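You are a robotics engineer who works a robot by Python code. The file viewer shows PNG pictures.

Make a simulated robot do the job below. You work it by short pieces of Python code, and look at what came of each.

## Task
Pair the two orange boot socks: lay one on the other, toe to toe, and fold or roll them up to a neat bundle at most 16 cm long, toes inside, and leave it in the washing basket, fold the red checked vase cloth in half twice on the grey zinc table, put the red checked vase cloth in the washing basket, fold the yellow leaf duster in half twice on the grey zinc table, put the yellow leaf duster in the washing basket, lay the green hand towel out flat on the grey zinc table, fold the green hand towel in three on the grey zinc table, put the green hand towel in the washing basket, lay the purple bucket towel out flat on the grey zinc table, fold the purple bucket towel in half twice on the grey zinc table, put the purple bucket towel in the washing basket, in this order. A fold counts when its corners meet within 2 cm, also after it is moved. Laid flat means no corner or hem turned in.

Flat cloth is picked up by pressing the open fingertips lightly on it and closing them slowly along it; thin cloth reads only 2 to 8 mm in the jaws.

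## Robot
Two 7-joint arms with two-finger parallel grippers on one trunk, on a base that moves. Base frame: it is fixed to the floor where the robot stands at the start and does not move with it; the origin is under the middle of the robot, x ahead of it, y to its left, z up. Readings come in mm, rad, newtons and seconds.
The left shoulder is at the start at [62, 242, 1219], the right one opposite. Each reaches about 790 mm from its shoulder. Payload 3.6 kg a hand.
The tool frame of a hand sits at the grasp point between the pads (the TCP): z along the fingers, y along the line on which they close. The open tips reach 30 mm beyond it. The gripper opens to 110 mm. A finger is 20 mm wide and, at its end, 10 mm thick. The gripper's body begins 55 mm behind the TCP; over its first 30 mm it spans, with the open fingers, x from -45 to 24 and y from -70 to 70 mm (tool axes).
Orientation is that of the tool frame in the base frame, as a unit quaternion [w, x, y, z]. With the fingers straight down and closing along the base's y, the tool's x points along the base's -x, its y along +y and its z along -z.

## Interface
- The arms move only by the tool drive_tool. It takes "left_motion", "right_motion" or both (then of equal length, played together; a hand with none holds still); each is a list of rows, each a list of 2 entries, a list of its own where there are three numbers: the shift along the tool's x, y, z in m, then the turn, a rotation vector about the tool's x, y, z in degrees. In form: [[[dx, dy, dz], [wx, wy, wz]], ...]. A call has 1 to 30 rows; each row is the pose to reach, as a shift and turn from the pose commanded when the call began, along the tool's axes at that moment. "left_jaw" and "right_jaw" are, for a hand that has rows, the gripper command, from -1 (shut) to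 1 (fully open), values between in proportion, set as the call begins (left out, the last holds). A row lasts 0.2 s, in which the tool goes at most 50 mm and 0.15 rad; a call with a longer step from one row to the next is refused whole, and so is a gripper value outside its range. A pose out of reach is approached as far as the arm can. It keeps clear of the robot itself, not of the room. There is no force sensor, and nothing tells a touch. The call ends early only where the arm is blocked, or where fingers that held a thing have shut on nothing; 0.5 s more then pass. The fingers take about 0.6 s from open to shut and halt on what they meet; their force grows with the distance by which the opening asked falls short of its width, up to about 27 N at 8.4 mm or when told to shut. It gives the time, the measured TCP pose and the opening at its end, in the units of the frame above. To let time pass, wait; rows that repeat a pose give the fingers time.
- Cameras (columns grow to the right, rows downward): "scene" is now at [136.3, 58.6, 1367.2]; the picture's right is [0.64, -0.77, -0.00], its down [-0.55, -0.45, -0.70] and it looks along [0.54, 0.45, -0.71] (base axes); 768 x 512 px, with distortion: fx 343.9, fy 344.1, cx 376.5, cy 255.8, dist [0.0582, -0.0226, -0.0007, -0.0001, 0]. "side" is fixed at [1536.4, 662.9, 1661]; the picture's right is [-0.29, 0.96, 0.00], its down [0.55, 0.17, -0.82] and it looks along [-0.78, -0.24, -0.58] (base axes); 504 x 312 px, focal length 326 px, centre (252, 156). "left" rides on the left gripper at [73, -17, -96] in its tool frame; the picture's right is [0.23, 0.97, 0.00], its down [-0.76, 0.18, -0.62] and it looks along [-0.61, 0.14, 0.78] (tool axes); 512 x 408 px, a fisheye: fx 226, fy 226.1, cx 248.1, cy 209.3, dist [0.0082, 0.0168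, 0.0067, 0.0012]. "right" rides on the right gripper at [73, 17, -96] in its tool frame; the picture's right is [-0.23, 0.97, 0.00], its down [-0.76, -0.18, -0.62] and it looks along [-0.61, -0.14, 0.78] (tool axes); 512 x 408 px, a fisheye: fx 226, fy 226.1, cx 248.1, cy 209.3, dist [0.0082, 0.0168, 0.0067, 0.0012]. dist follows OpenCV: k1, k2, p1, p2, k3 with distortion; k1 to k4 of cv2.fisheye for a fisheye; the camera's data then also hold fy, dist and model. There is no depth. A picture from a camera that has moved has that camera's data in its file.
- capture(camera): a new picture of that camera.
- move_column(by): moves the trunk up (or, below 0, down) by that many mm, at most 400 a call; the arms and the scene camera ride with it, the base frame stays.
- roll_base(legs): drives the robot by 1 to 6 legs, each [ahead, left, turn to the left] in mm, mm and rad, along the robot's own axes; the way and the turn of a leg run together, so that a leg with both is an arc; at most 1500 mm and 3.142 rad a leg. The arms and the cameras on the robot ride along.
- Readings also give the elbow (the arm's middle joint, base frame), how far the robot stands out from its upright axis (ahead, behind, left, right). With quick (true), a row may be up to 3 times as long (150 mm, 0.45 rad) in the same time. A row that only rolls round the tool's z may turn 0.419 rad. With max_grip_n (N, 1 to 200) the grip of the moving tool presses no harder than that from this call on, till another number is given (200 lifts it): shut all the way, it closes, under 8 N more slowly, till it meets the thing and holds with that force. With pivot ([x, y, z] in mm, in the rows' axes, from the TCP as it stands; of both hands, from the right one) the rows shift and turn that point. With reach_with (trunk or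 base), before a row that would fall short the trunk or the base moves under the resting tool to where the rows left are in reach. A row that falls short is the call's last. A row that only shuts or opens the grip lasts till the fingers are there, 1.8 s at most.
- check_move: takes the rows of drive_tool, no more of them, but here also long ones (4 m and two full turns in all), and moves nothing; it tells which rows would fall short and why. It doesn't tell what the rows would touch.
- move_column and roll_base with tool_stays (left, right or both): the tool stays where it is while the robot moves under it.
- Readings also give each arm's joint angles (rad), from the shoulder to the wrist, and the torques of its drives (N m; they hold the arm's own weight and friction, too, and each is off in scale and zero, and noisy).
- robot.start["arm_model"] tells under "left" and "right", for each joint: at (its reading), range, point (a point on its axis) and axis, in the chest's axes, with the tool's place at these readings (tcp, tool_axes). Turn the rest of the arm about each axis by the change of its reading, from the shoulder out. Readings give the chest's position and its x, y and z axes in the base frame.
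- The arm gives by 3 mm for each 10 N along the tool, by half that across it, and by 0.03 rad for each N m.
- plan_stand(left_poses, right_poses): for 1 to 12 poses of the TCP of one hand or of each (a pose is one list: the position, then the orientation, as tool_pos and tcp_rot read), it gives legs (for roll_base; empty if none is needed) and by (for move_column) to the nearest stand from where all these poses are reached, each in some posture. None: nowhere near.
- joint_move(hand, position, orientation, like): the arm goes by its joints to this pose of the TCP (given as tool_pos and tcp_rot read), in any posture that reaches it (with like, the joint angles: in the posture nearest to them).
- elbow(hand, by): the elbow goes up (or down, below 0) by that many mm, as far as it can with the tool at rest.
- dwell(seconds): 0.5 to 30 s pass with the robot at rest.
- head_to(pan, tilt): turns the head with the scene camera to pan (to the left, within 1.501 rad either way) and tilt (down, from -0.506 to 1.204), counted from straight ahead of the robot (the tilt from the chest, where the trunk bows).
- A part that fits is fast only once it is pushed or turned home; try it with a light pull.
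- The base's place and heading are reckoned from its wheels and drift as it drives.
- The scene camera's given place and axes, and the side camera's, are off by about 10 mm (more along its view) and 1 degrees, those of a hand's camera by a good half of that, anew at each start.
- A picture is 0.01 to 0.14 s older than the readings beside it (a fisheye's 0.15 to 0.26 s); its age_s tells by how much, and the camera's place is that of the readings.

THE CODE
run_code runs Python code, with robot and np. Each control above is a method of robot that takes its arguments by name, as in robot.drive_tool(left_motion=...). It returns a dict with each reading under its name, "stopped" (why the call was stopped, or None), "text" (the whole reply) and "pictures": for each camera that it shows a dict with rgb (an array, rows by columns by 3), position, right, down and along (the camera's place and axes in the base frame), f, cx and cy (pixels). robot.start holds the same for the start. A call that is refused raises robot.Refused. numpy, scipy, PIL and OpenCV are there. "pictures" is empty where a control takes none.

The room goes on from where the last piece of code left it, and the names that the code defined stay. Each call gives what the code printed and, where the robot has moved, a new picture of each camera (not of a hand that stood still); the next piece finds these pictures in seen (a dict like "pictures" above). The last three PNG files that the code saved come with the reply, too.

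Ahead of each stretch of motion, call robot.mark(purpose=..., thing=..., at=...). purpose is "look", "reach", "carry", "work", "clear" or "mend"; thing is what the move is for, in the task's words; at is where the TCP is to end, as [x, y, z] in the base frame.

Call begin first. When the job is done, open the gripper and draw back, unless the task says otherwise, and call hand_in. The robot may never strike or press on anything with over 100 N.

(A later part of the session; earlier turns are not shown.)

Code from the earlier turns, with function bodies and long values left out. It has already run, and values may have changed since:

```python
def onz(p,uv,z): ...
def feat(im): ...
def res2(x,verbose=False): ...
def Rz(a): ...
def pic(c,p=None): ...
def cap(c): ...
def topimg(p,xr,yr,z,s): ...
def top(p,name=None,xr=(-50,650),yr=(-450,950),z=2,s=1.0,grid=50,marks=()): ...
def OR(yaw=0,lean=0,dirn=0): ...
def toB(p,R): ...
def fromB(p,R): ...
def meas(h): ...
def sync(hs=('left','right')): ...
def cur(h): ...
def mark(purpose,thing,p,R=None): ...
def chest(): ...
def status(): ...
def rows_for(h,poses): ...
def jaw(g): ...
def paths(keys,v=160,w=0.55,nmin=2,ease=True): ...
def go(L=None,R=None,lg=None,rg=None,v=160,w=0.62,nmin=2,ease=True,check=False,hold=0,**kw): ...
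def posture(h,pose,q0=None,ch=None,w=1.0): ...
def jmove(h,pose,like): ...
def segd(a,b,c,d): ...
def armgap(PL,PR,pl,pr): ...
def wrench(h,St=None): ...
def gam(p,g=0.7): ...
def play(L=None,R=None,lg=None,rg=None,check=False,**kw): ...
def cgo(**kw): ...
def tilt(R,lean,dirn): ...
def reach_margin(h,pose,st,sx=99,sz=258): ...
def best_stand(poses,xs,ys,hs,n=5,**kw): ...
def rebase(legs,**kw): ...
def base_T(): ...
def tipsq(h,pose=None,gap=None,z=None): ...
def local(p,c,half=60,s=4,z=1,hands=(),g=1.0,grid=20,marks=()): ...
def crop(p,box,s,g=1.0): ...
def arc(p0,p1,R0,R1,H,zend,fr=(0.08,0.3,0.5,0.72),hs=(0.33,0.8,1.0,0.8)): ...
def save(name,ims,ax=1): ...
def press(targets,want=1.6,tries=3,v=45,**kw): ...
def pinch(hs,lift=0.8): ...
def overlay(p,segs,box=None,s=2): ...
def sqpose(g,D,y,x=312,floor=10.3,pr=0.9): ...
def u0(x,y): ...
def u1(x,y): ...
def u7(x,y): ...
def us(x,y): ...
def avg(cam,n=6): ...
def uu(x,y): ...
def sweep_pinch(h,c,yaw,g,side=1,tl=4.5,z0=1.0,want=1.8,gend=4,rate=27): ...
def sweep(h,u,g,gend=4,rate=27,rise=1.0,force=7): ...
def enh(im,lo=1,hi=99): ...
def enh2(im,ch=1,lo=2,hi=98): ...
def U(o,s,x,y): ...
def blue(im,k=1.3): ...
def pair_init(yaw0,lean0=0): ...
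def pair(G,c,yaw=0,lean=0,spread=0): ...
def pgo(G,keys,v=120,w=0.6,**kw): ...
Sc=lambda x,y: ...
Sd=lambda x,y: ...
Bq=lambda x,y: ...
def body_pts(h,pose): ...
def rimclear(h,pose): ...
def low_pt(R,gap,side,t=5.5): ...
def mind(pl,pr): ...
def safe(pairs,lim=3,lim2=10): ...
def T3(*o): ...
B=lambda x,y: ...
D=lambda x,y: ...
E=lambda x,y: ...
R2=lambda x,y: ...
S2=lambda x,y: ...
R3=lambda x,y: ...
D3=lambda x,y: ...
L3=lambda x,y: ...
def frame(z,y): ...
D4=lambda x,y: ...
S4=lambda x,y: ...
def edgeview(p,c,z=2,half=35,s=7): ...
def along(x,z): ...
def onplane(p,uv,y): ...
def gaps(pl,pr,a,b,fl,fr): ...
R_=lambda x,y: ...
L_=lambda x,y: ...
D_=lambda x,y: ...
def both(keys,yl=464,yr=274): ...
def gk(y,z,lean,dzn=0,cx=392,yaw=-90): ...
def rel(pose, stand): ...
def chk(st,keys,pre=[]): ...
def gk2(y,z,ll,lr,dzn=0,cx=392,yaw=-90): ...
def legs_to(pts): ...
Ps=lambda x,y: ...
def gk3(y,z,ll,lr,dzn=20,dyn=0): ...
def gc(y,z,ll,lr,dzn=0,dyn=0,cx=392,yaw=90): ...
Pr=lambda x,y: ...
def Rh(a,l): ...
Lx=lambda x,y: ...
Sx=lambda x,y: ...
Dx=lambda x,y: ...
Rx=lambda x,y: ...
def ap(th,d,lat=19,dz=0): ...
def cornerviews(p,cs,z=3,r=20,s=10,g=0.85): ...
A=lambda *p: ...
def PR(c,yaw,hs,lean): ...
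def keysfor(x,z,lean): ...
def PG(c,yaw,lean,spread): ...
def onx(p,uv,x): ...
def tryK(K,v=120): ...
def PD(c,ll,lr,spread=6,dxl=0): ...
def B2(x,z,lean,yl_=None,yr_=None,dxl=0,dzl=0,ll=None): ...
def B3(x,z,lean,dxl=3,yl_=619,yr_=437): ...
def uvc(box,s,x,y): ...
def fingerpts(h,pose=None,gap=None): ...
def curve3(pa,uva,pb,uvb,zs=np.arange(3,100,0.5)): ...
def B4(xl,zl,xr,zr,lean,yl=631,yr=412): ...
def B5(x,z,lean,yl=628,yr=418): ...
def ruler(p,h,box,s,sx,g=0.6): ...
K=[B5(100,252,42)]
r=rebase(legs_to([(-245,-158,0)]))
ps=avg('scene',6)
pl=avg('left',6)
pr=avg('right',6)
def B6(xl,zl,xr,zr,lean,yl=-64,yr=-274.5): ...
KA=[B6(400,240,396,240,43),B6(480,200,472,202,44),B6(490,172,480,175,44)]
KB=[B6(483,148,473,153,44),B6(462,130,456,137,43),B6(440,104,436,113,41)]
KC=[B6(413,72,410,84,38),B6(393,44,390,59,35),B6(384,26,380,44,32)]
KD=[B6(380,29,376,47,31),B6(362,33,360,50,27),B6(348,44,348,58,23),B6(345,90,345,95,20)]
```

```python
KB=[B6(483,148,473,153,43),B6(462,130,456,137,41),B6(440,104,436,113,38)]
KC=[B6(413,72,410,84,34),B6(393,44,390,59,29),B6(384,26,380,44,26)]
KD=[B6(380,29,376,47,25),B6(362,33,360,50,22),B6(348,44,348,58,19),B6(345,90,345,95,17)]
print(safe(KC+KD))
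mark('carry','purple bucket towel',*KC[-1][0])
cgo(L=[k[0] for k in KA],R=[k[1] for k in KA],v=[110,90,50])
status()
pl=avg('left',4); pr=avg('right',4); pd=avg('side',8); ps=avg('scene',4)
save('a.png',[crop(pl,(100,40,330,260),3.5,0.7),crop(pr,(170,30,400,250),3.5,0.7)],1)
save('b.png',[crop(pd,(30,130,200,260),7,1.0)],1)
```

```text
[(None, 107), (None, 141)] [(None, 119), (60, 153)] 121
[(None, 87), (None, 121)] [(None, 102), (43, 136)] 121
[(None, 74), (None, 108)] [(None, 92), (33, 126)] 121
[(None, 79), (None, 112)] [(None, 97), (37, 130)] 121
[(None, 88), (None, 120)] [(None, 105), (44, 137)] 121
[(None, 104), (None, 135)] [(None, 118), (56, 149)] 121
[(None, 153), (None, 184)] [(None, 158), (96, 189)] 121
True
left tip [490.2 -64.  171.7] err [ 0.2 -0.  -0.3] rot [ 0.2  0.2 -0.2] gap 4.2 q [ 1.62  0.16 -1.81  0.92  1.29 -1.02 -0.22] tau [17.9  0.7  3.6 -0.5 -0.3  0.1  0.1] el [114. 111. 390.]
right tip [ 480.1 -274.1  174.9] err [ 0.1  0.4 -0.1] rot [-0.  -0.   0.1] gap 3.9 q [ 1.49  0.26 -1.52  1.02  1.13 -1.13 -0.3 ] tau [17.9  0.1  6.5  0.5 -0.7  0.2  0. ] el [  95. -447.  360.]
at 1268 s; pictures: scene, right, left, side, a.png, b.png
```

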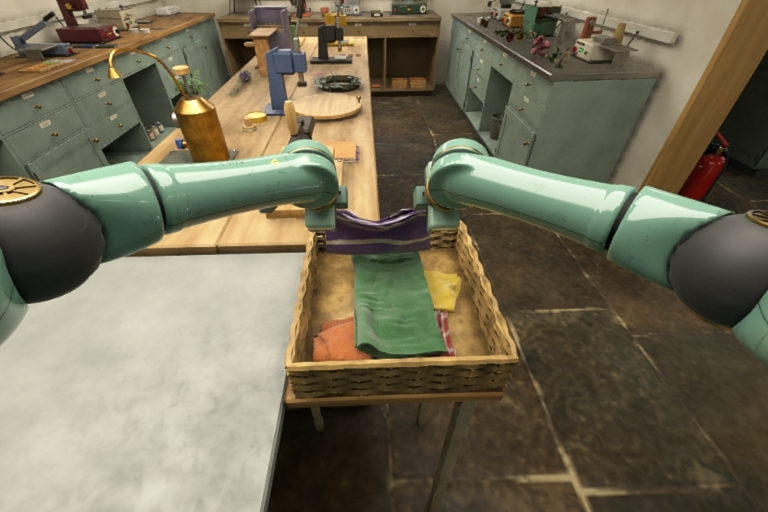

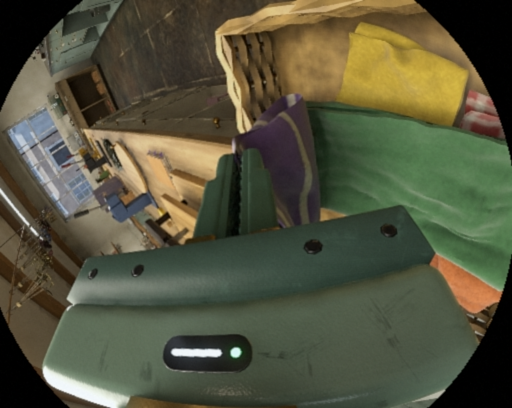

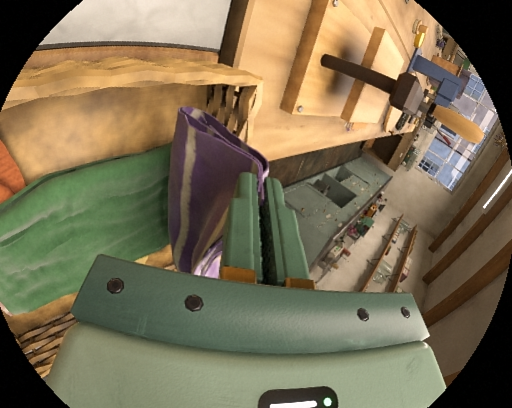

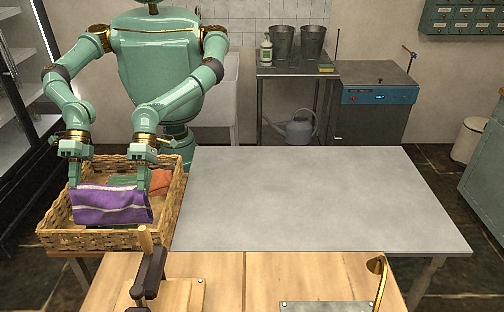

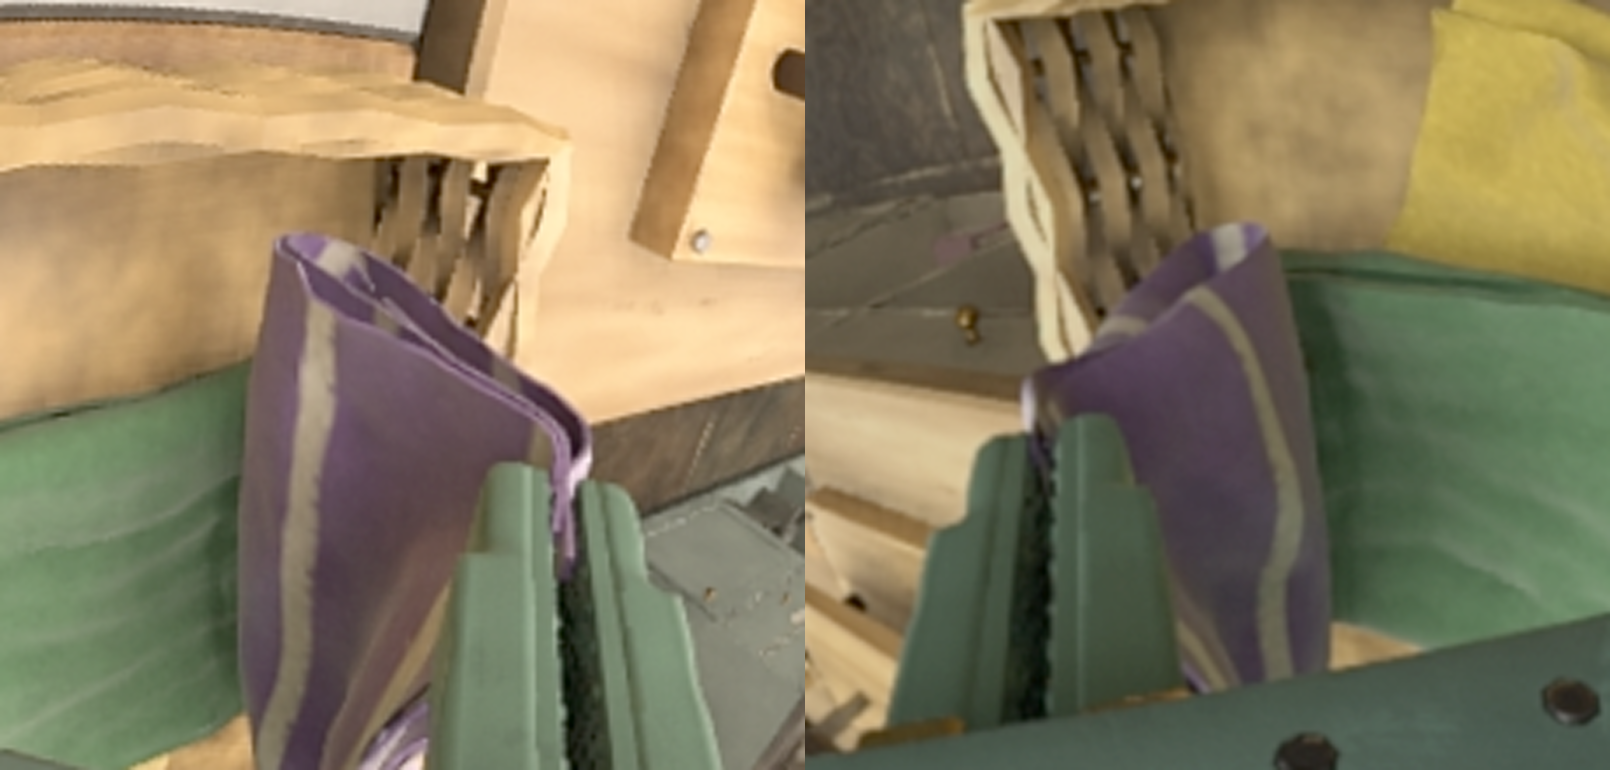

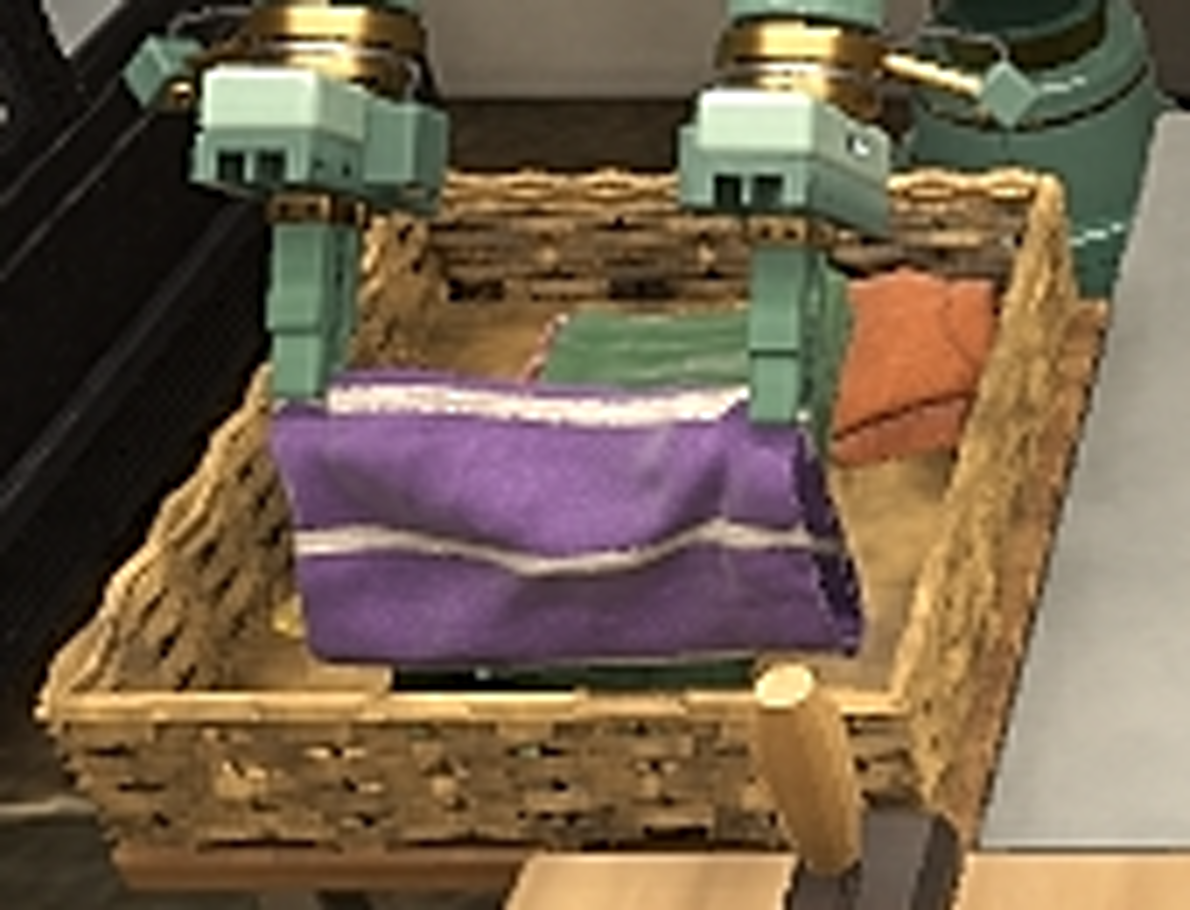

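```python
KB=[B6(486,146,476,150,43),B6(464,126,458,132,41),B6(442,101,438,109,38)]
cgo(L=[k[0] for k in KB],R=[k[1] for k in KB],v=55)
status()
pl=avg('left',4); pr=avg('right',4); pd=avg('side',8); ps=avg('scene',4)
save('a.png',[crop(pl,(130,60,360,280),3.5,0.7),crop(pr,(140,40,370,260),3.5,0.7)],1)
save('b.png',[crop(pd,(30,130,200,260),7,1.0)],1)
```

```text
left tip [441.8 -64.4 100.9] err [-0.2 -0.4 -0.1] rot [ 0.   0.  -0.1] gap 4.2 q [ 1.54  0.22 -1.86  1.07  1.25 -1.05 -0.08] tau [16.6  0.1  3.8 -0.6 -0.4  0.   0. ] el [111. 129. 366.]
right tip [ 437.7 -274.2  108.7] err [-0.3  0.3 -0.3] rot [ 0.2  0.  -0.1] gap 3.9 q [ 1.41  0.31 -1.58  1.14  1.15 -1.16 -0.22] tau [17.8  0.2  6.9  0.6 -0.5  0.1 -0. ] el [  87. -462.  336.]
at 1270 s; pictures: scene, right, left, side, a.png, b.png
```

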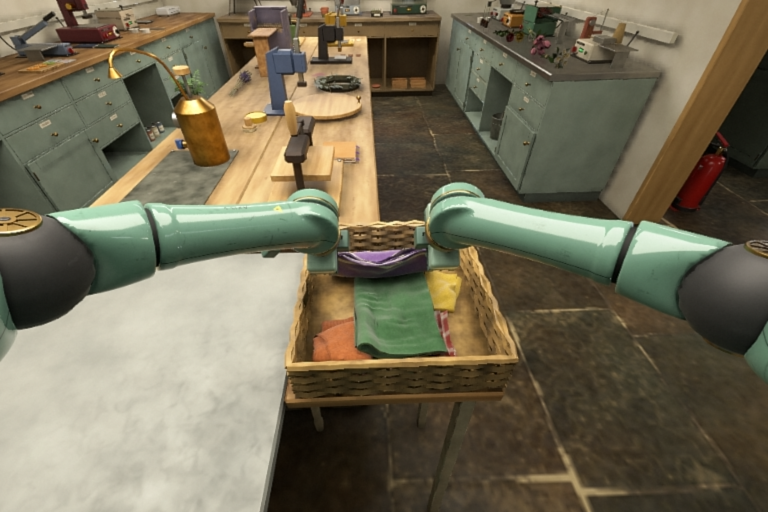

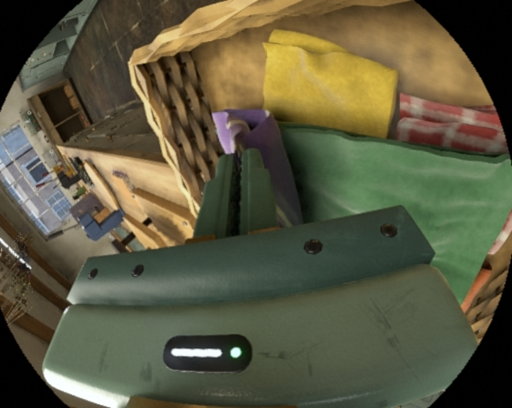

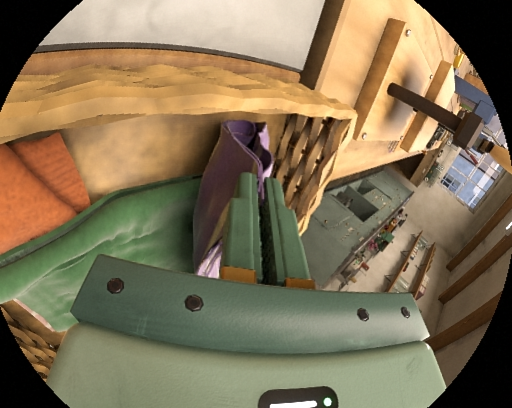

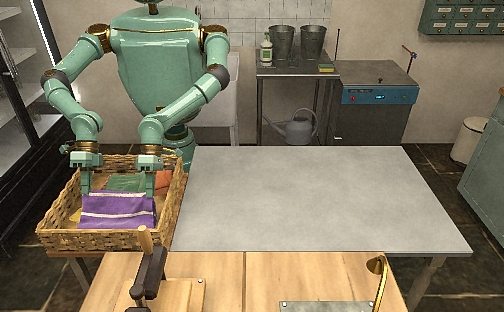

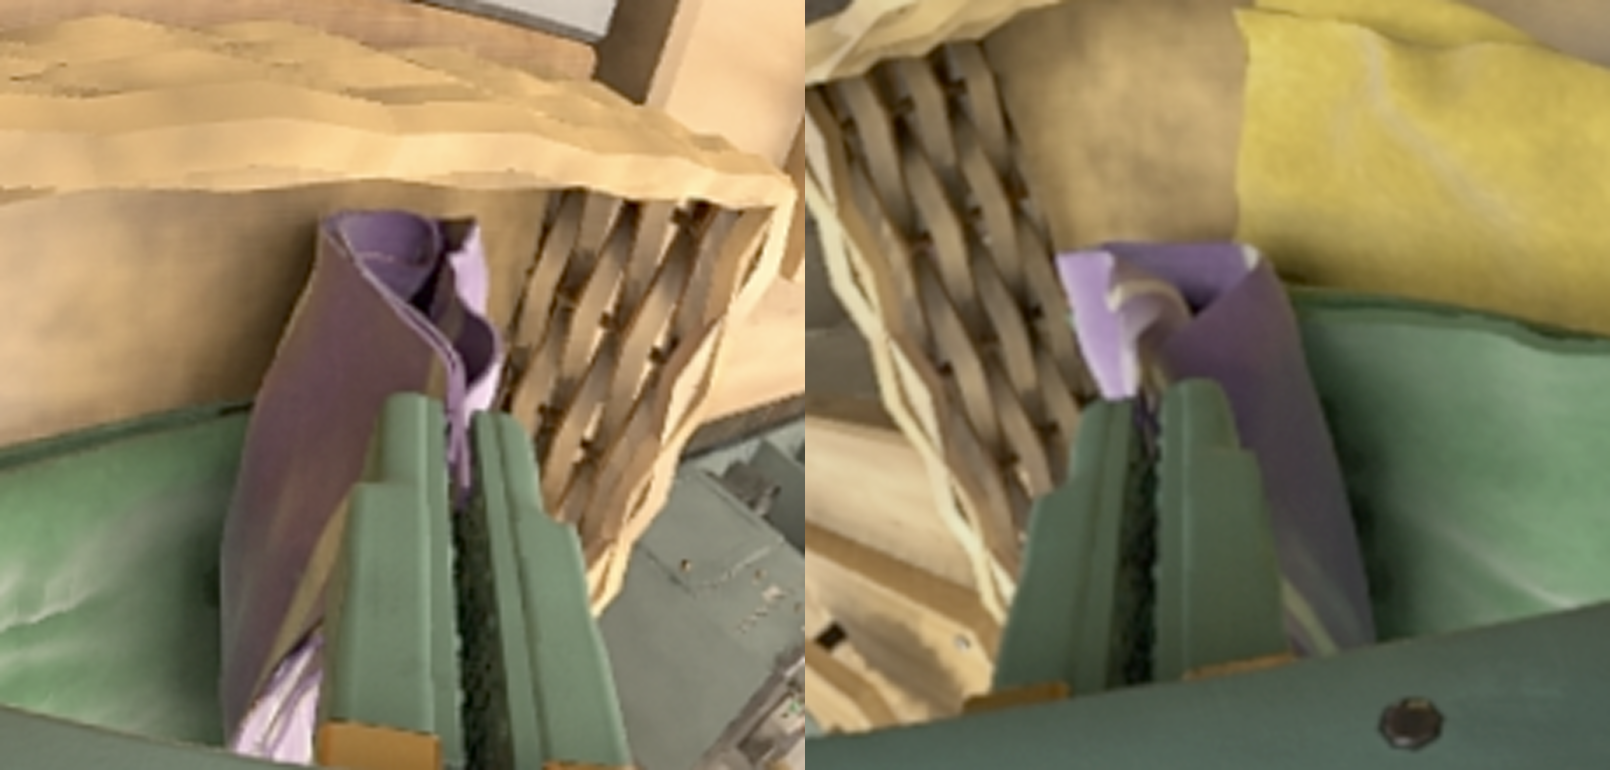

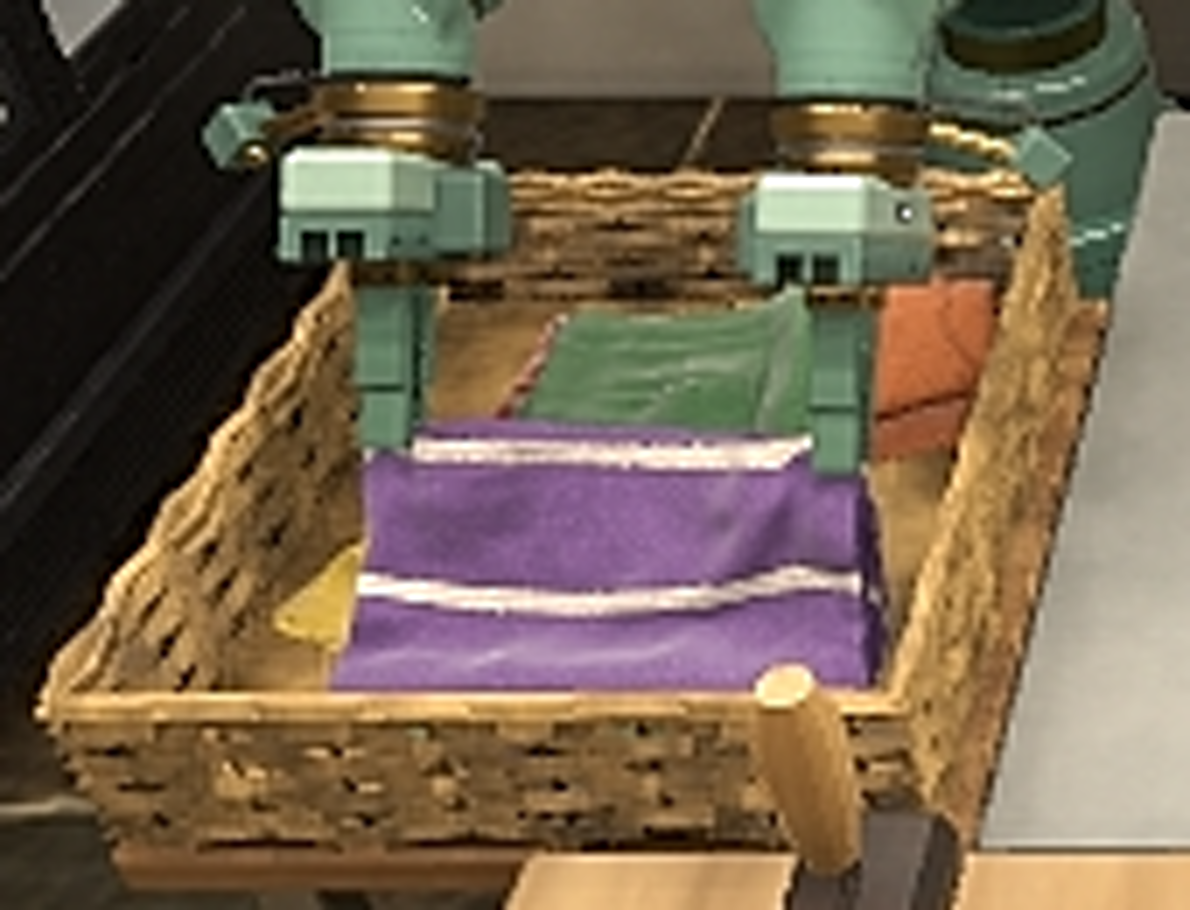

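```python
for z in (15,25,35):
    print(z,'L outer',onz(pl,[uvc((130,60),3.5,472,218)],z).round(),'L inner',onz(pl,[uvc((130,60),3.5,440,235)],z).round(),'L contact',onz(pl,[uvc((130,60),3.5,325,218)],z).round(),'R',onz(pr,[uvc((140,40),3.5,255,255)],z).round(),'R contact',onz(pr,[uvc((140,40),3.5,450,248)],z).round())
```

```text
15 L outer [[523. -54.  15.]] L inner [[512. -60.  15.]] L contact [[470. -54.  15.]] R [[ 559. -281.   15.]] R contact [[ 476. -281.   15.]]
25 L outer [[513. -50.  25.]] L inner [[502. -56.  25.]] L contact [[463. -50.  25.]] R [[ 547. -284.   25.]] R contact [[ 469. -284.   25.]]
35 L outer [[502. -47.  35.]] L inner [[493. -52.  35.]] L contact [[456. -47.  35.]] R [[ 535. -287.   35.]] R contact [[ 462. -287.   35.]]
at 1270 s; pictures: none, as the robot has not moved
```

```python
KC=[B6(414,72,410,83,34),B6(394,45,390,59,30),B6(385,27,381,44,27)]
cgo(L=[k[0] for k in KC],R=[k[1] for k in KC],v=[55,45,30])
status()
pl=avg('left',6); pr=avg('right',6); pd=avg('side',8); ps=avg('scene',6)
save('a.png',[crop(pl,(170,100,400,290),3.6,0.7),crop(pr,(110,80,340,270),3.6,0.7)],1)
save('b.png',[crop(pd,(30,130,200,260),7,1.0)],1)
save('c.png',[crop(ps,(290,220,490,370),6,0.8)],1)
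```

```text
left tip [384.5 -63.9  27.1] err [-0.5  0.1  0.1] rot [ 0.1 -0.2 -0.2] gap 4.2 q [ 1.44  0.23 -1.86  1.11  1.35 -1.1  -0.09] tau [15.8  0.4  3.8  0.7 -0.2  0.1  0. ] el [104. 134. 335.]
right tip [ 380.7 -274.    43.9] err [-0.3  0.5 -0.1] rot [-0.  -0.  -0.1] gap 3.9 q [ 1.33  0.34 -1.59  1.19  1.27 -1.25 -0.2 ] tau [15.6  0.   6.6  0.8 -0.3  0.2 -0.1] el [  78. -468.  312.]
at 1274 s; pictures: scene, right, left, side, a.png, b.png, c.png
```

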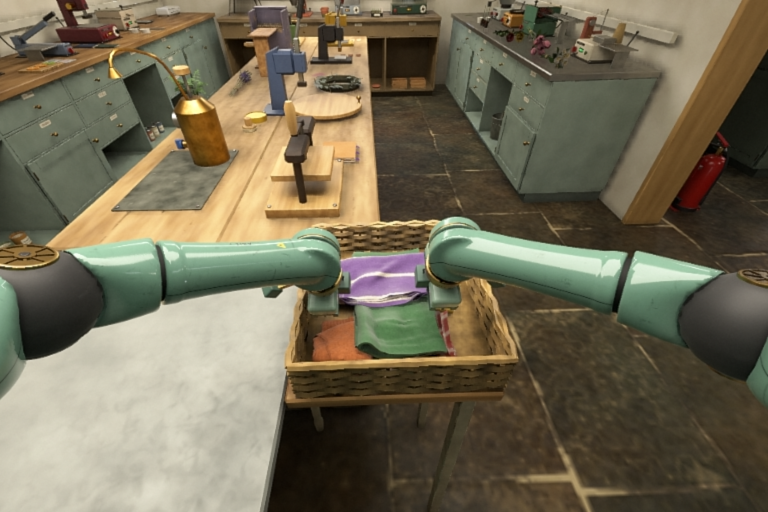

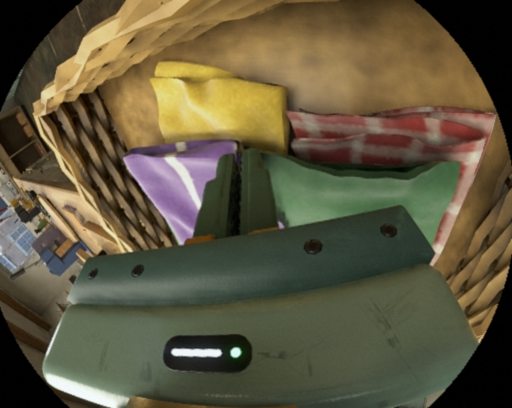

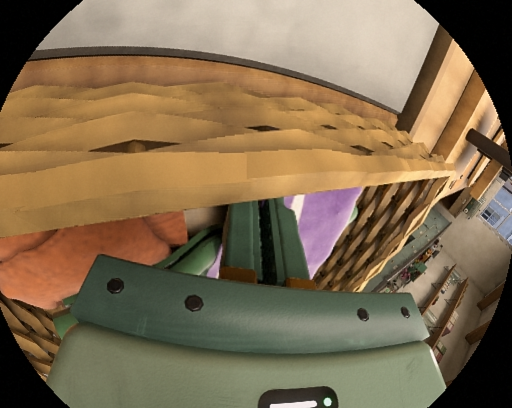

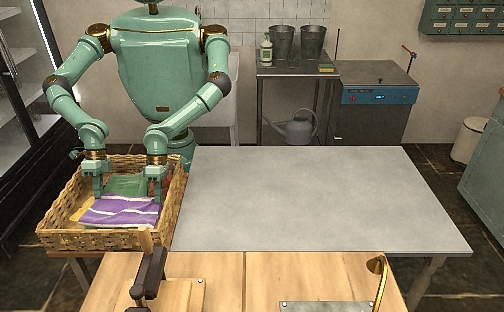

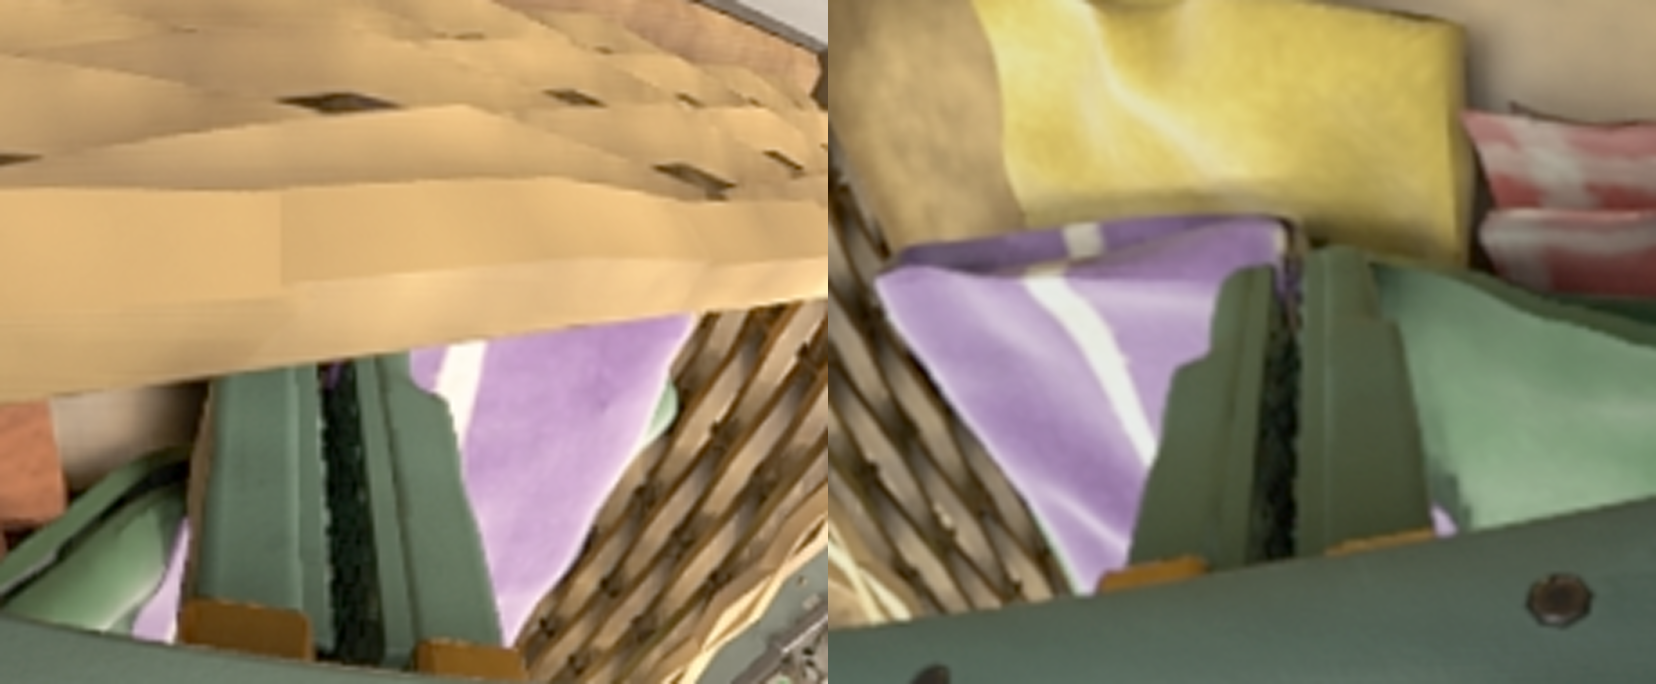

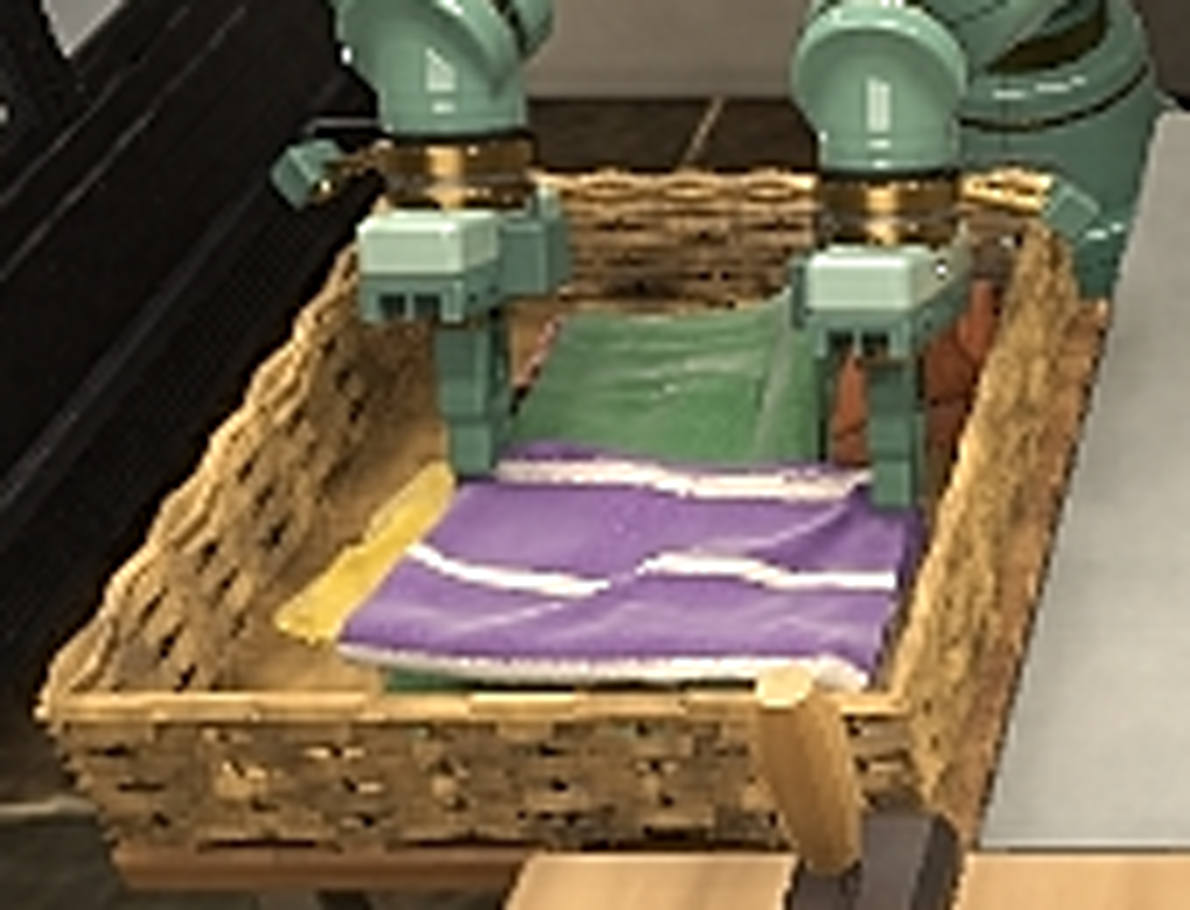

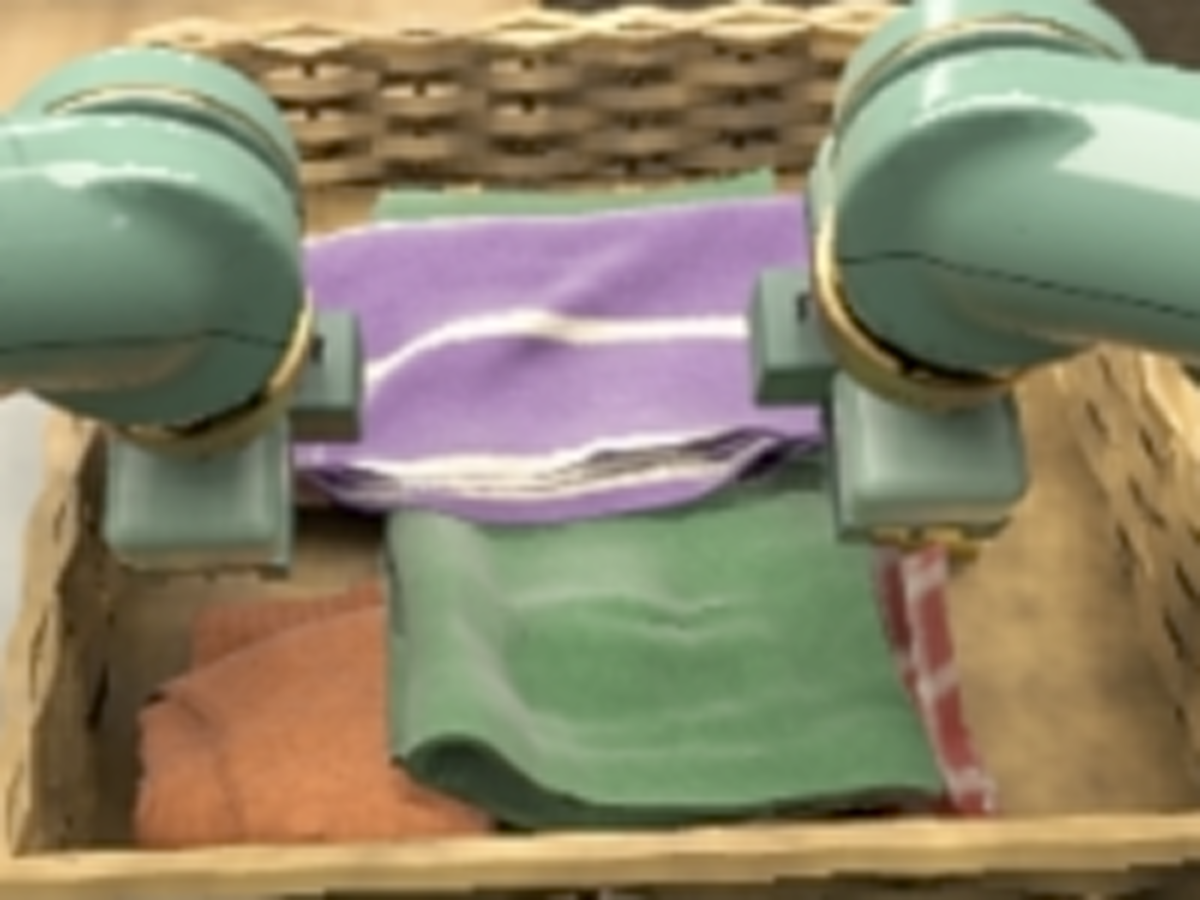

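```python
KD=[B6(382,28,378,46,26),B6(366,28.5,363,48,23),B6(356,35,353,54,20),B6(353,62,350,75,17),B6(372,128,362,130,10,-80,-270)]
print(tryK(KD)); print(safe(KD))
mark('clear','purple bucket towel',*KD[-1][0])
cgo(L=[k[0] for k in KD],R=[k[1] for k in KD],v=[6,28,35,60,100],lg=22,rg=22,max_grip_n=22)
status()
pl=avg('left',10); pr=avg('right',10); pd=avg('side',12); ps=avg('scene',10)
save('a.png',[crop(pl,(180,80,360,230),5,0.75),crop(pr,(140,60,300,210),5,0.75)],1)
save('b.png',[crop(pd,(30,130,200,260),7,1.0)],1)
save('c.png',[crop(ps,(290,220,490,370),6,0.8)],1)
```

```text
(7, 'every row is in reach')
[(None, 76), (None, 110)] [(None, 94), (35, 128)] 121
[(None, 82), (None, 115)] [(None, 101), (41, 134)] 121
[(None, 93), (None, 125)] [(None, 112), (51, 144)] 121
[(None, 125), (None, 156)] [(None, 138), (76, 169)] 121
[(None, 201), (137, 230)] [(None, 203), (139, 232)] 100
True
left tip [371.8 -79.6 127.6] err [-0.2  0.4 -0.4] rot [-0.1  0.1  0.1] gap 22.1 q [ 1.61  0.14 -1.72  0.92  1.95 -1.54 -0.29] tau [17.3  0.7  3.9 -0.  -0.2  0.2  0.1] el [115. 105. 388.]
right tip [ 361.9 -269.5  129.8] err [-0.1  0.5 -0.2] rot [ 0.2  0.2 -0. ] gap 22.1 q [ 1.5   0.27 -1.5   1.05  1.82 -1.68 -0.29] tau [18.4  0.1  6.6  0.5 -0.4  0.1 -0. ] el [  96. -448.  365.]
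at 1277 s; pictures: scene, right, left, side, a.png, b.png, c.png
```

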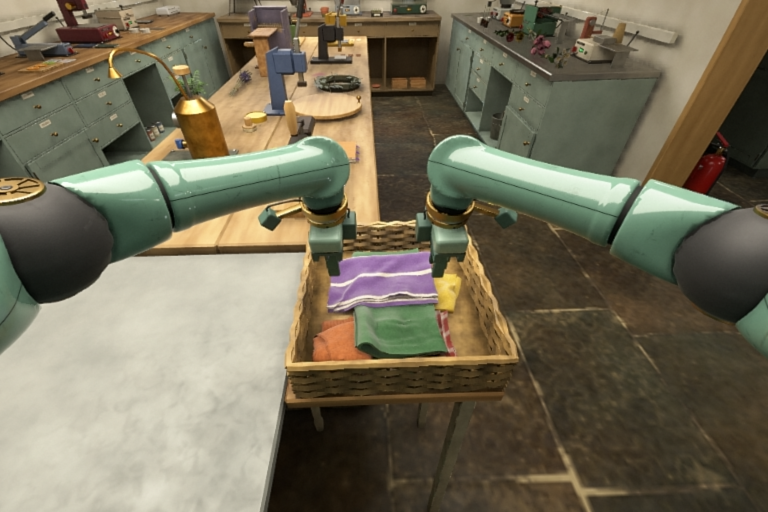

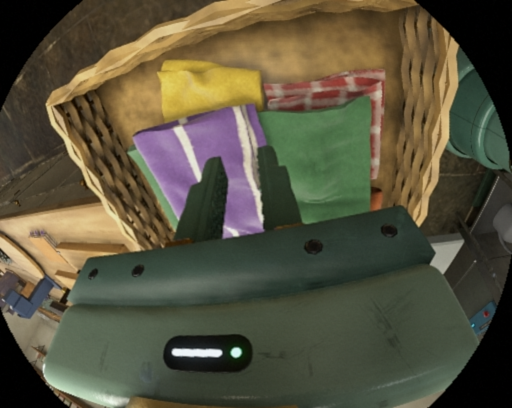

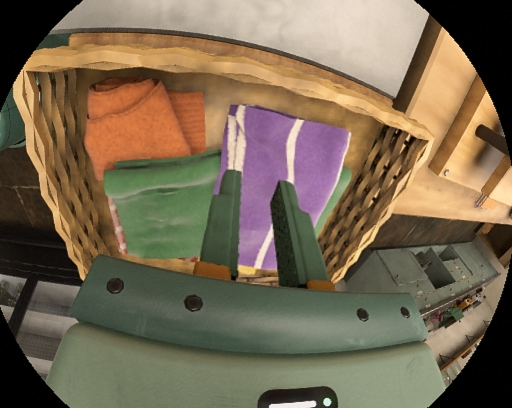

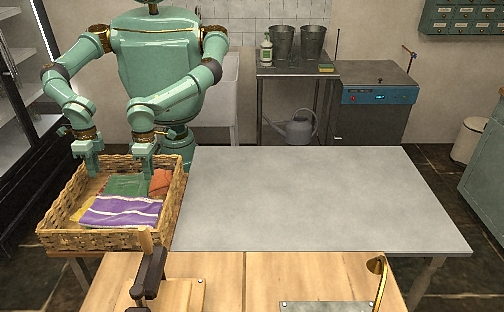

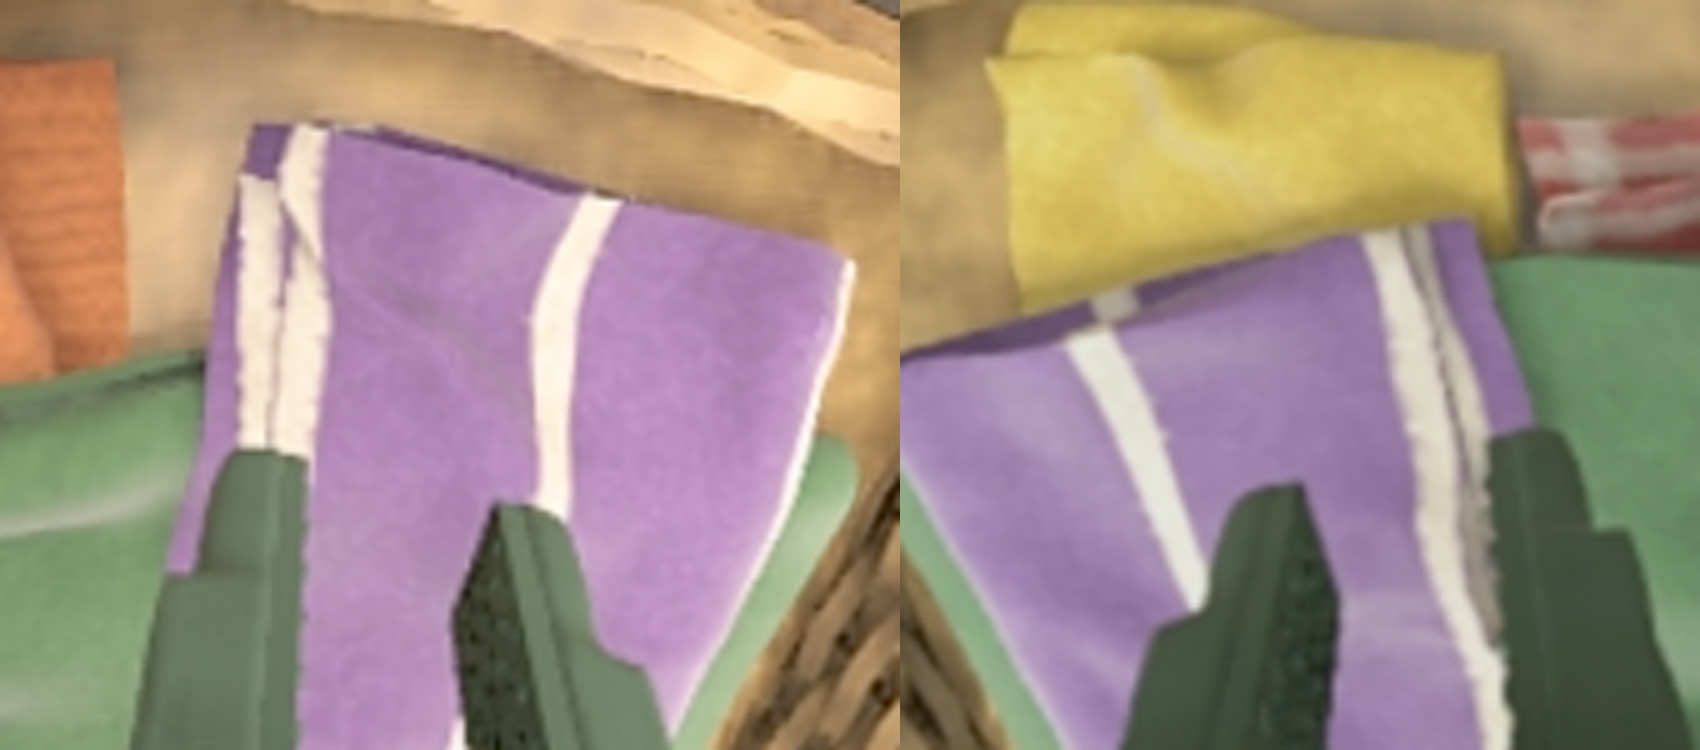

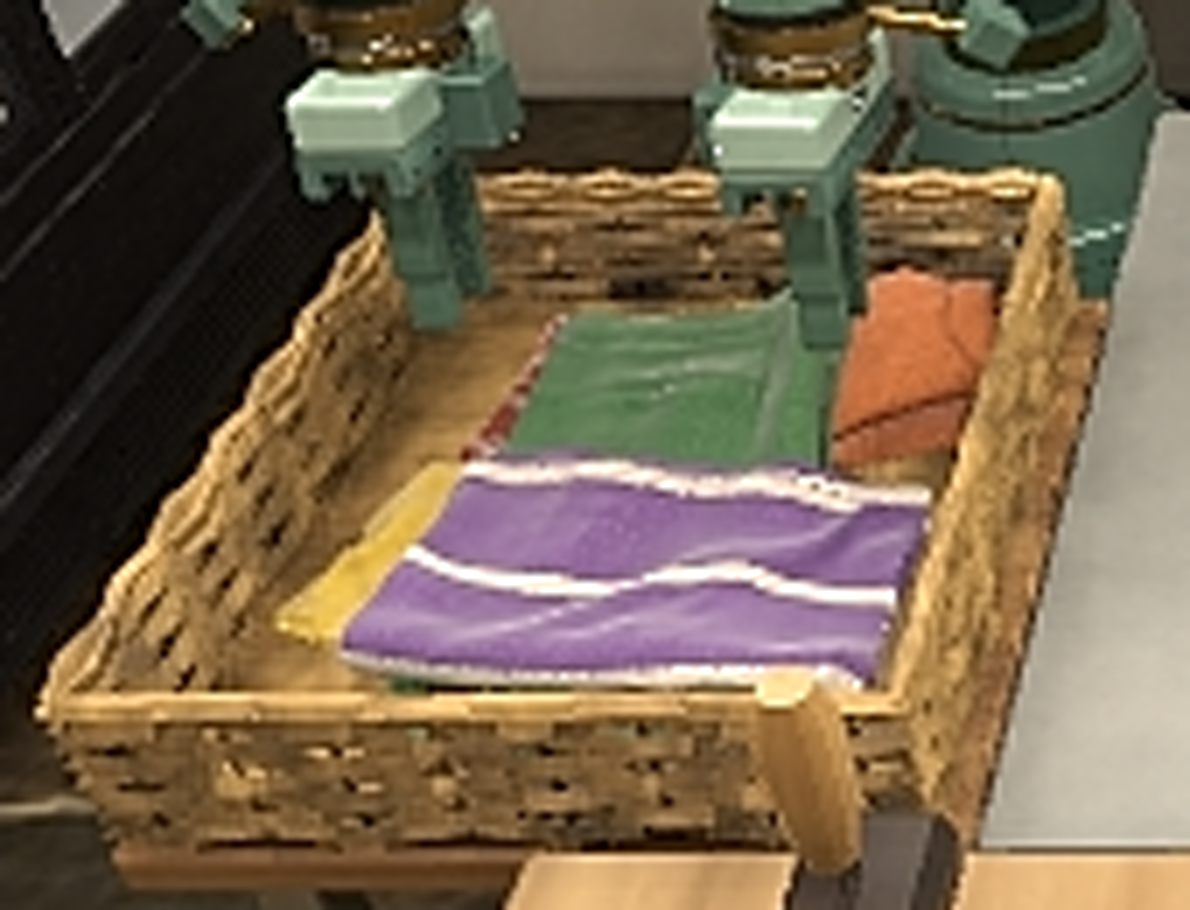

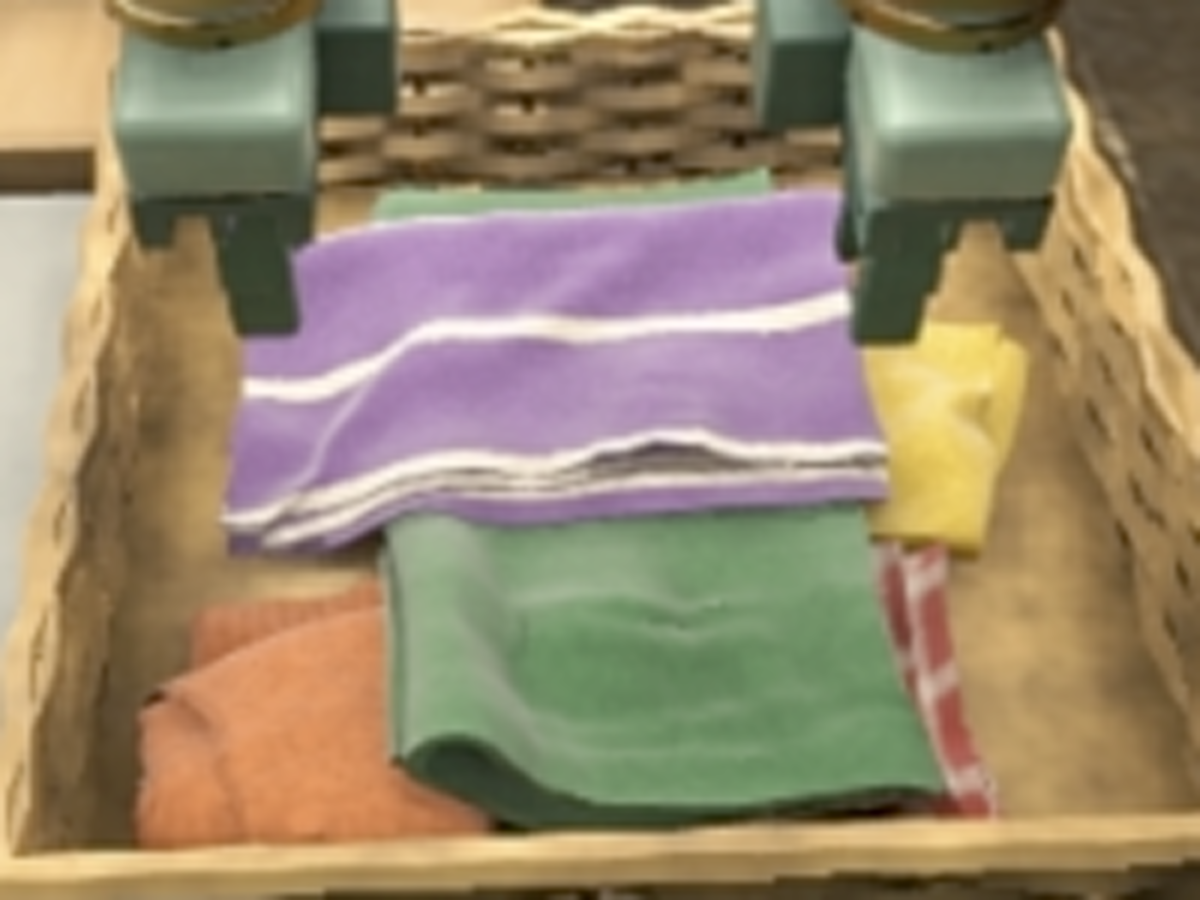

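```python
pl=avg('left',20); ps=avg('scene',24); pr=avg('right',16)
save('a.png',[crop(pl,(218,95,268,145),17,1.1),crop(ps,(320,292,350,322),28.33,1.0)[:850]],1)
save('b.png',[top(pl,xr=(345,425),yr=(-95,-35),z=14,s=12,grid=10)],1)
print(pl['position'])
```

```text
[331.11323229  -6.14001111 240.64990123]
at 1277 s; pictures: a.png, b.png
```

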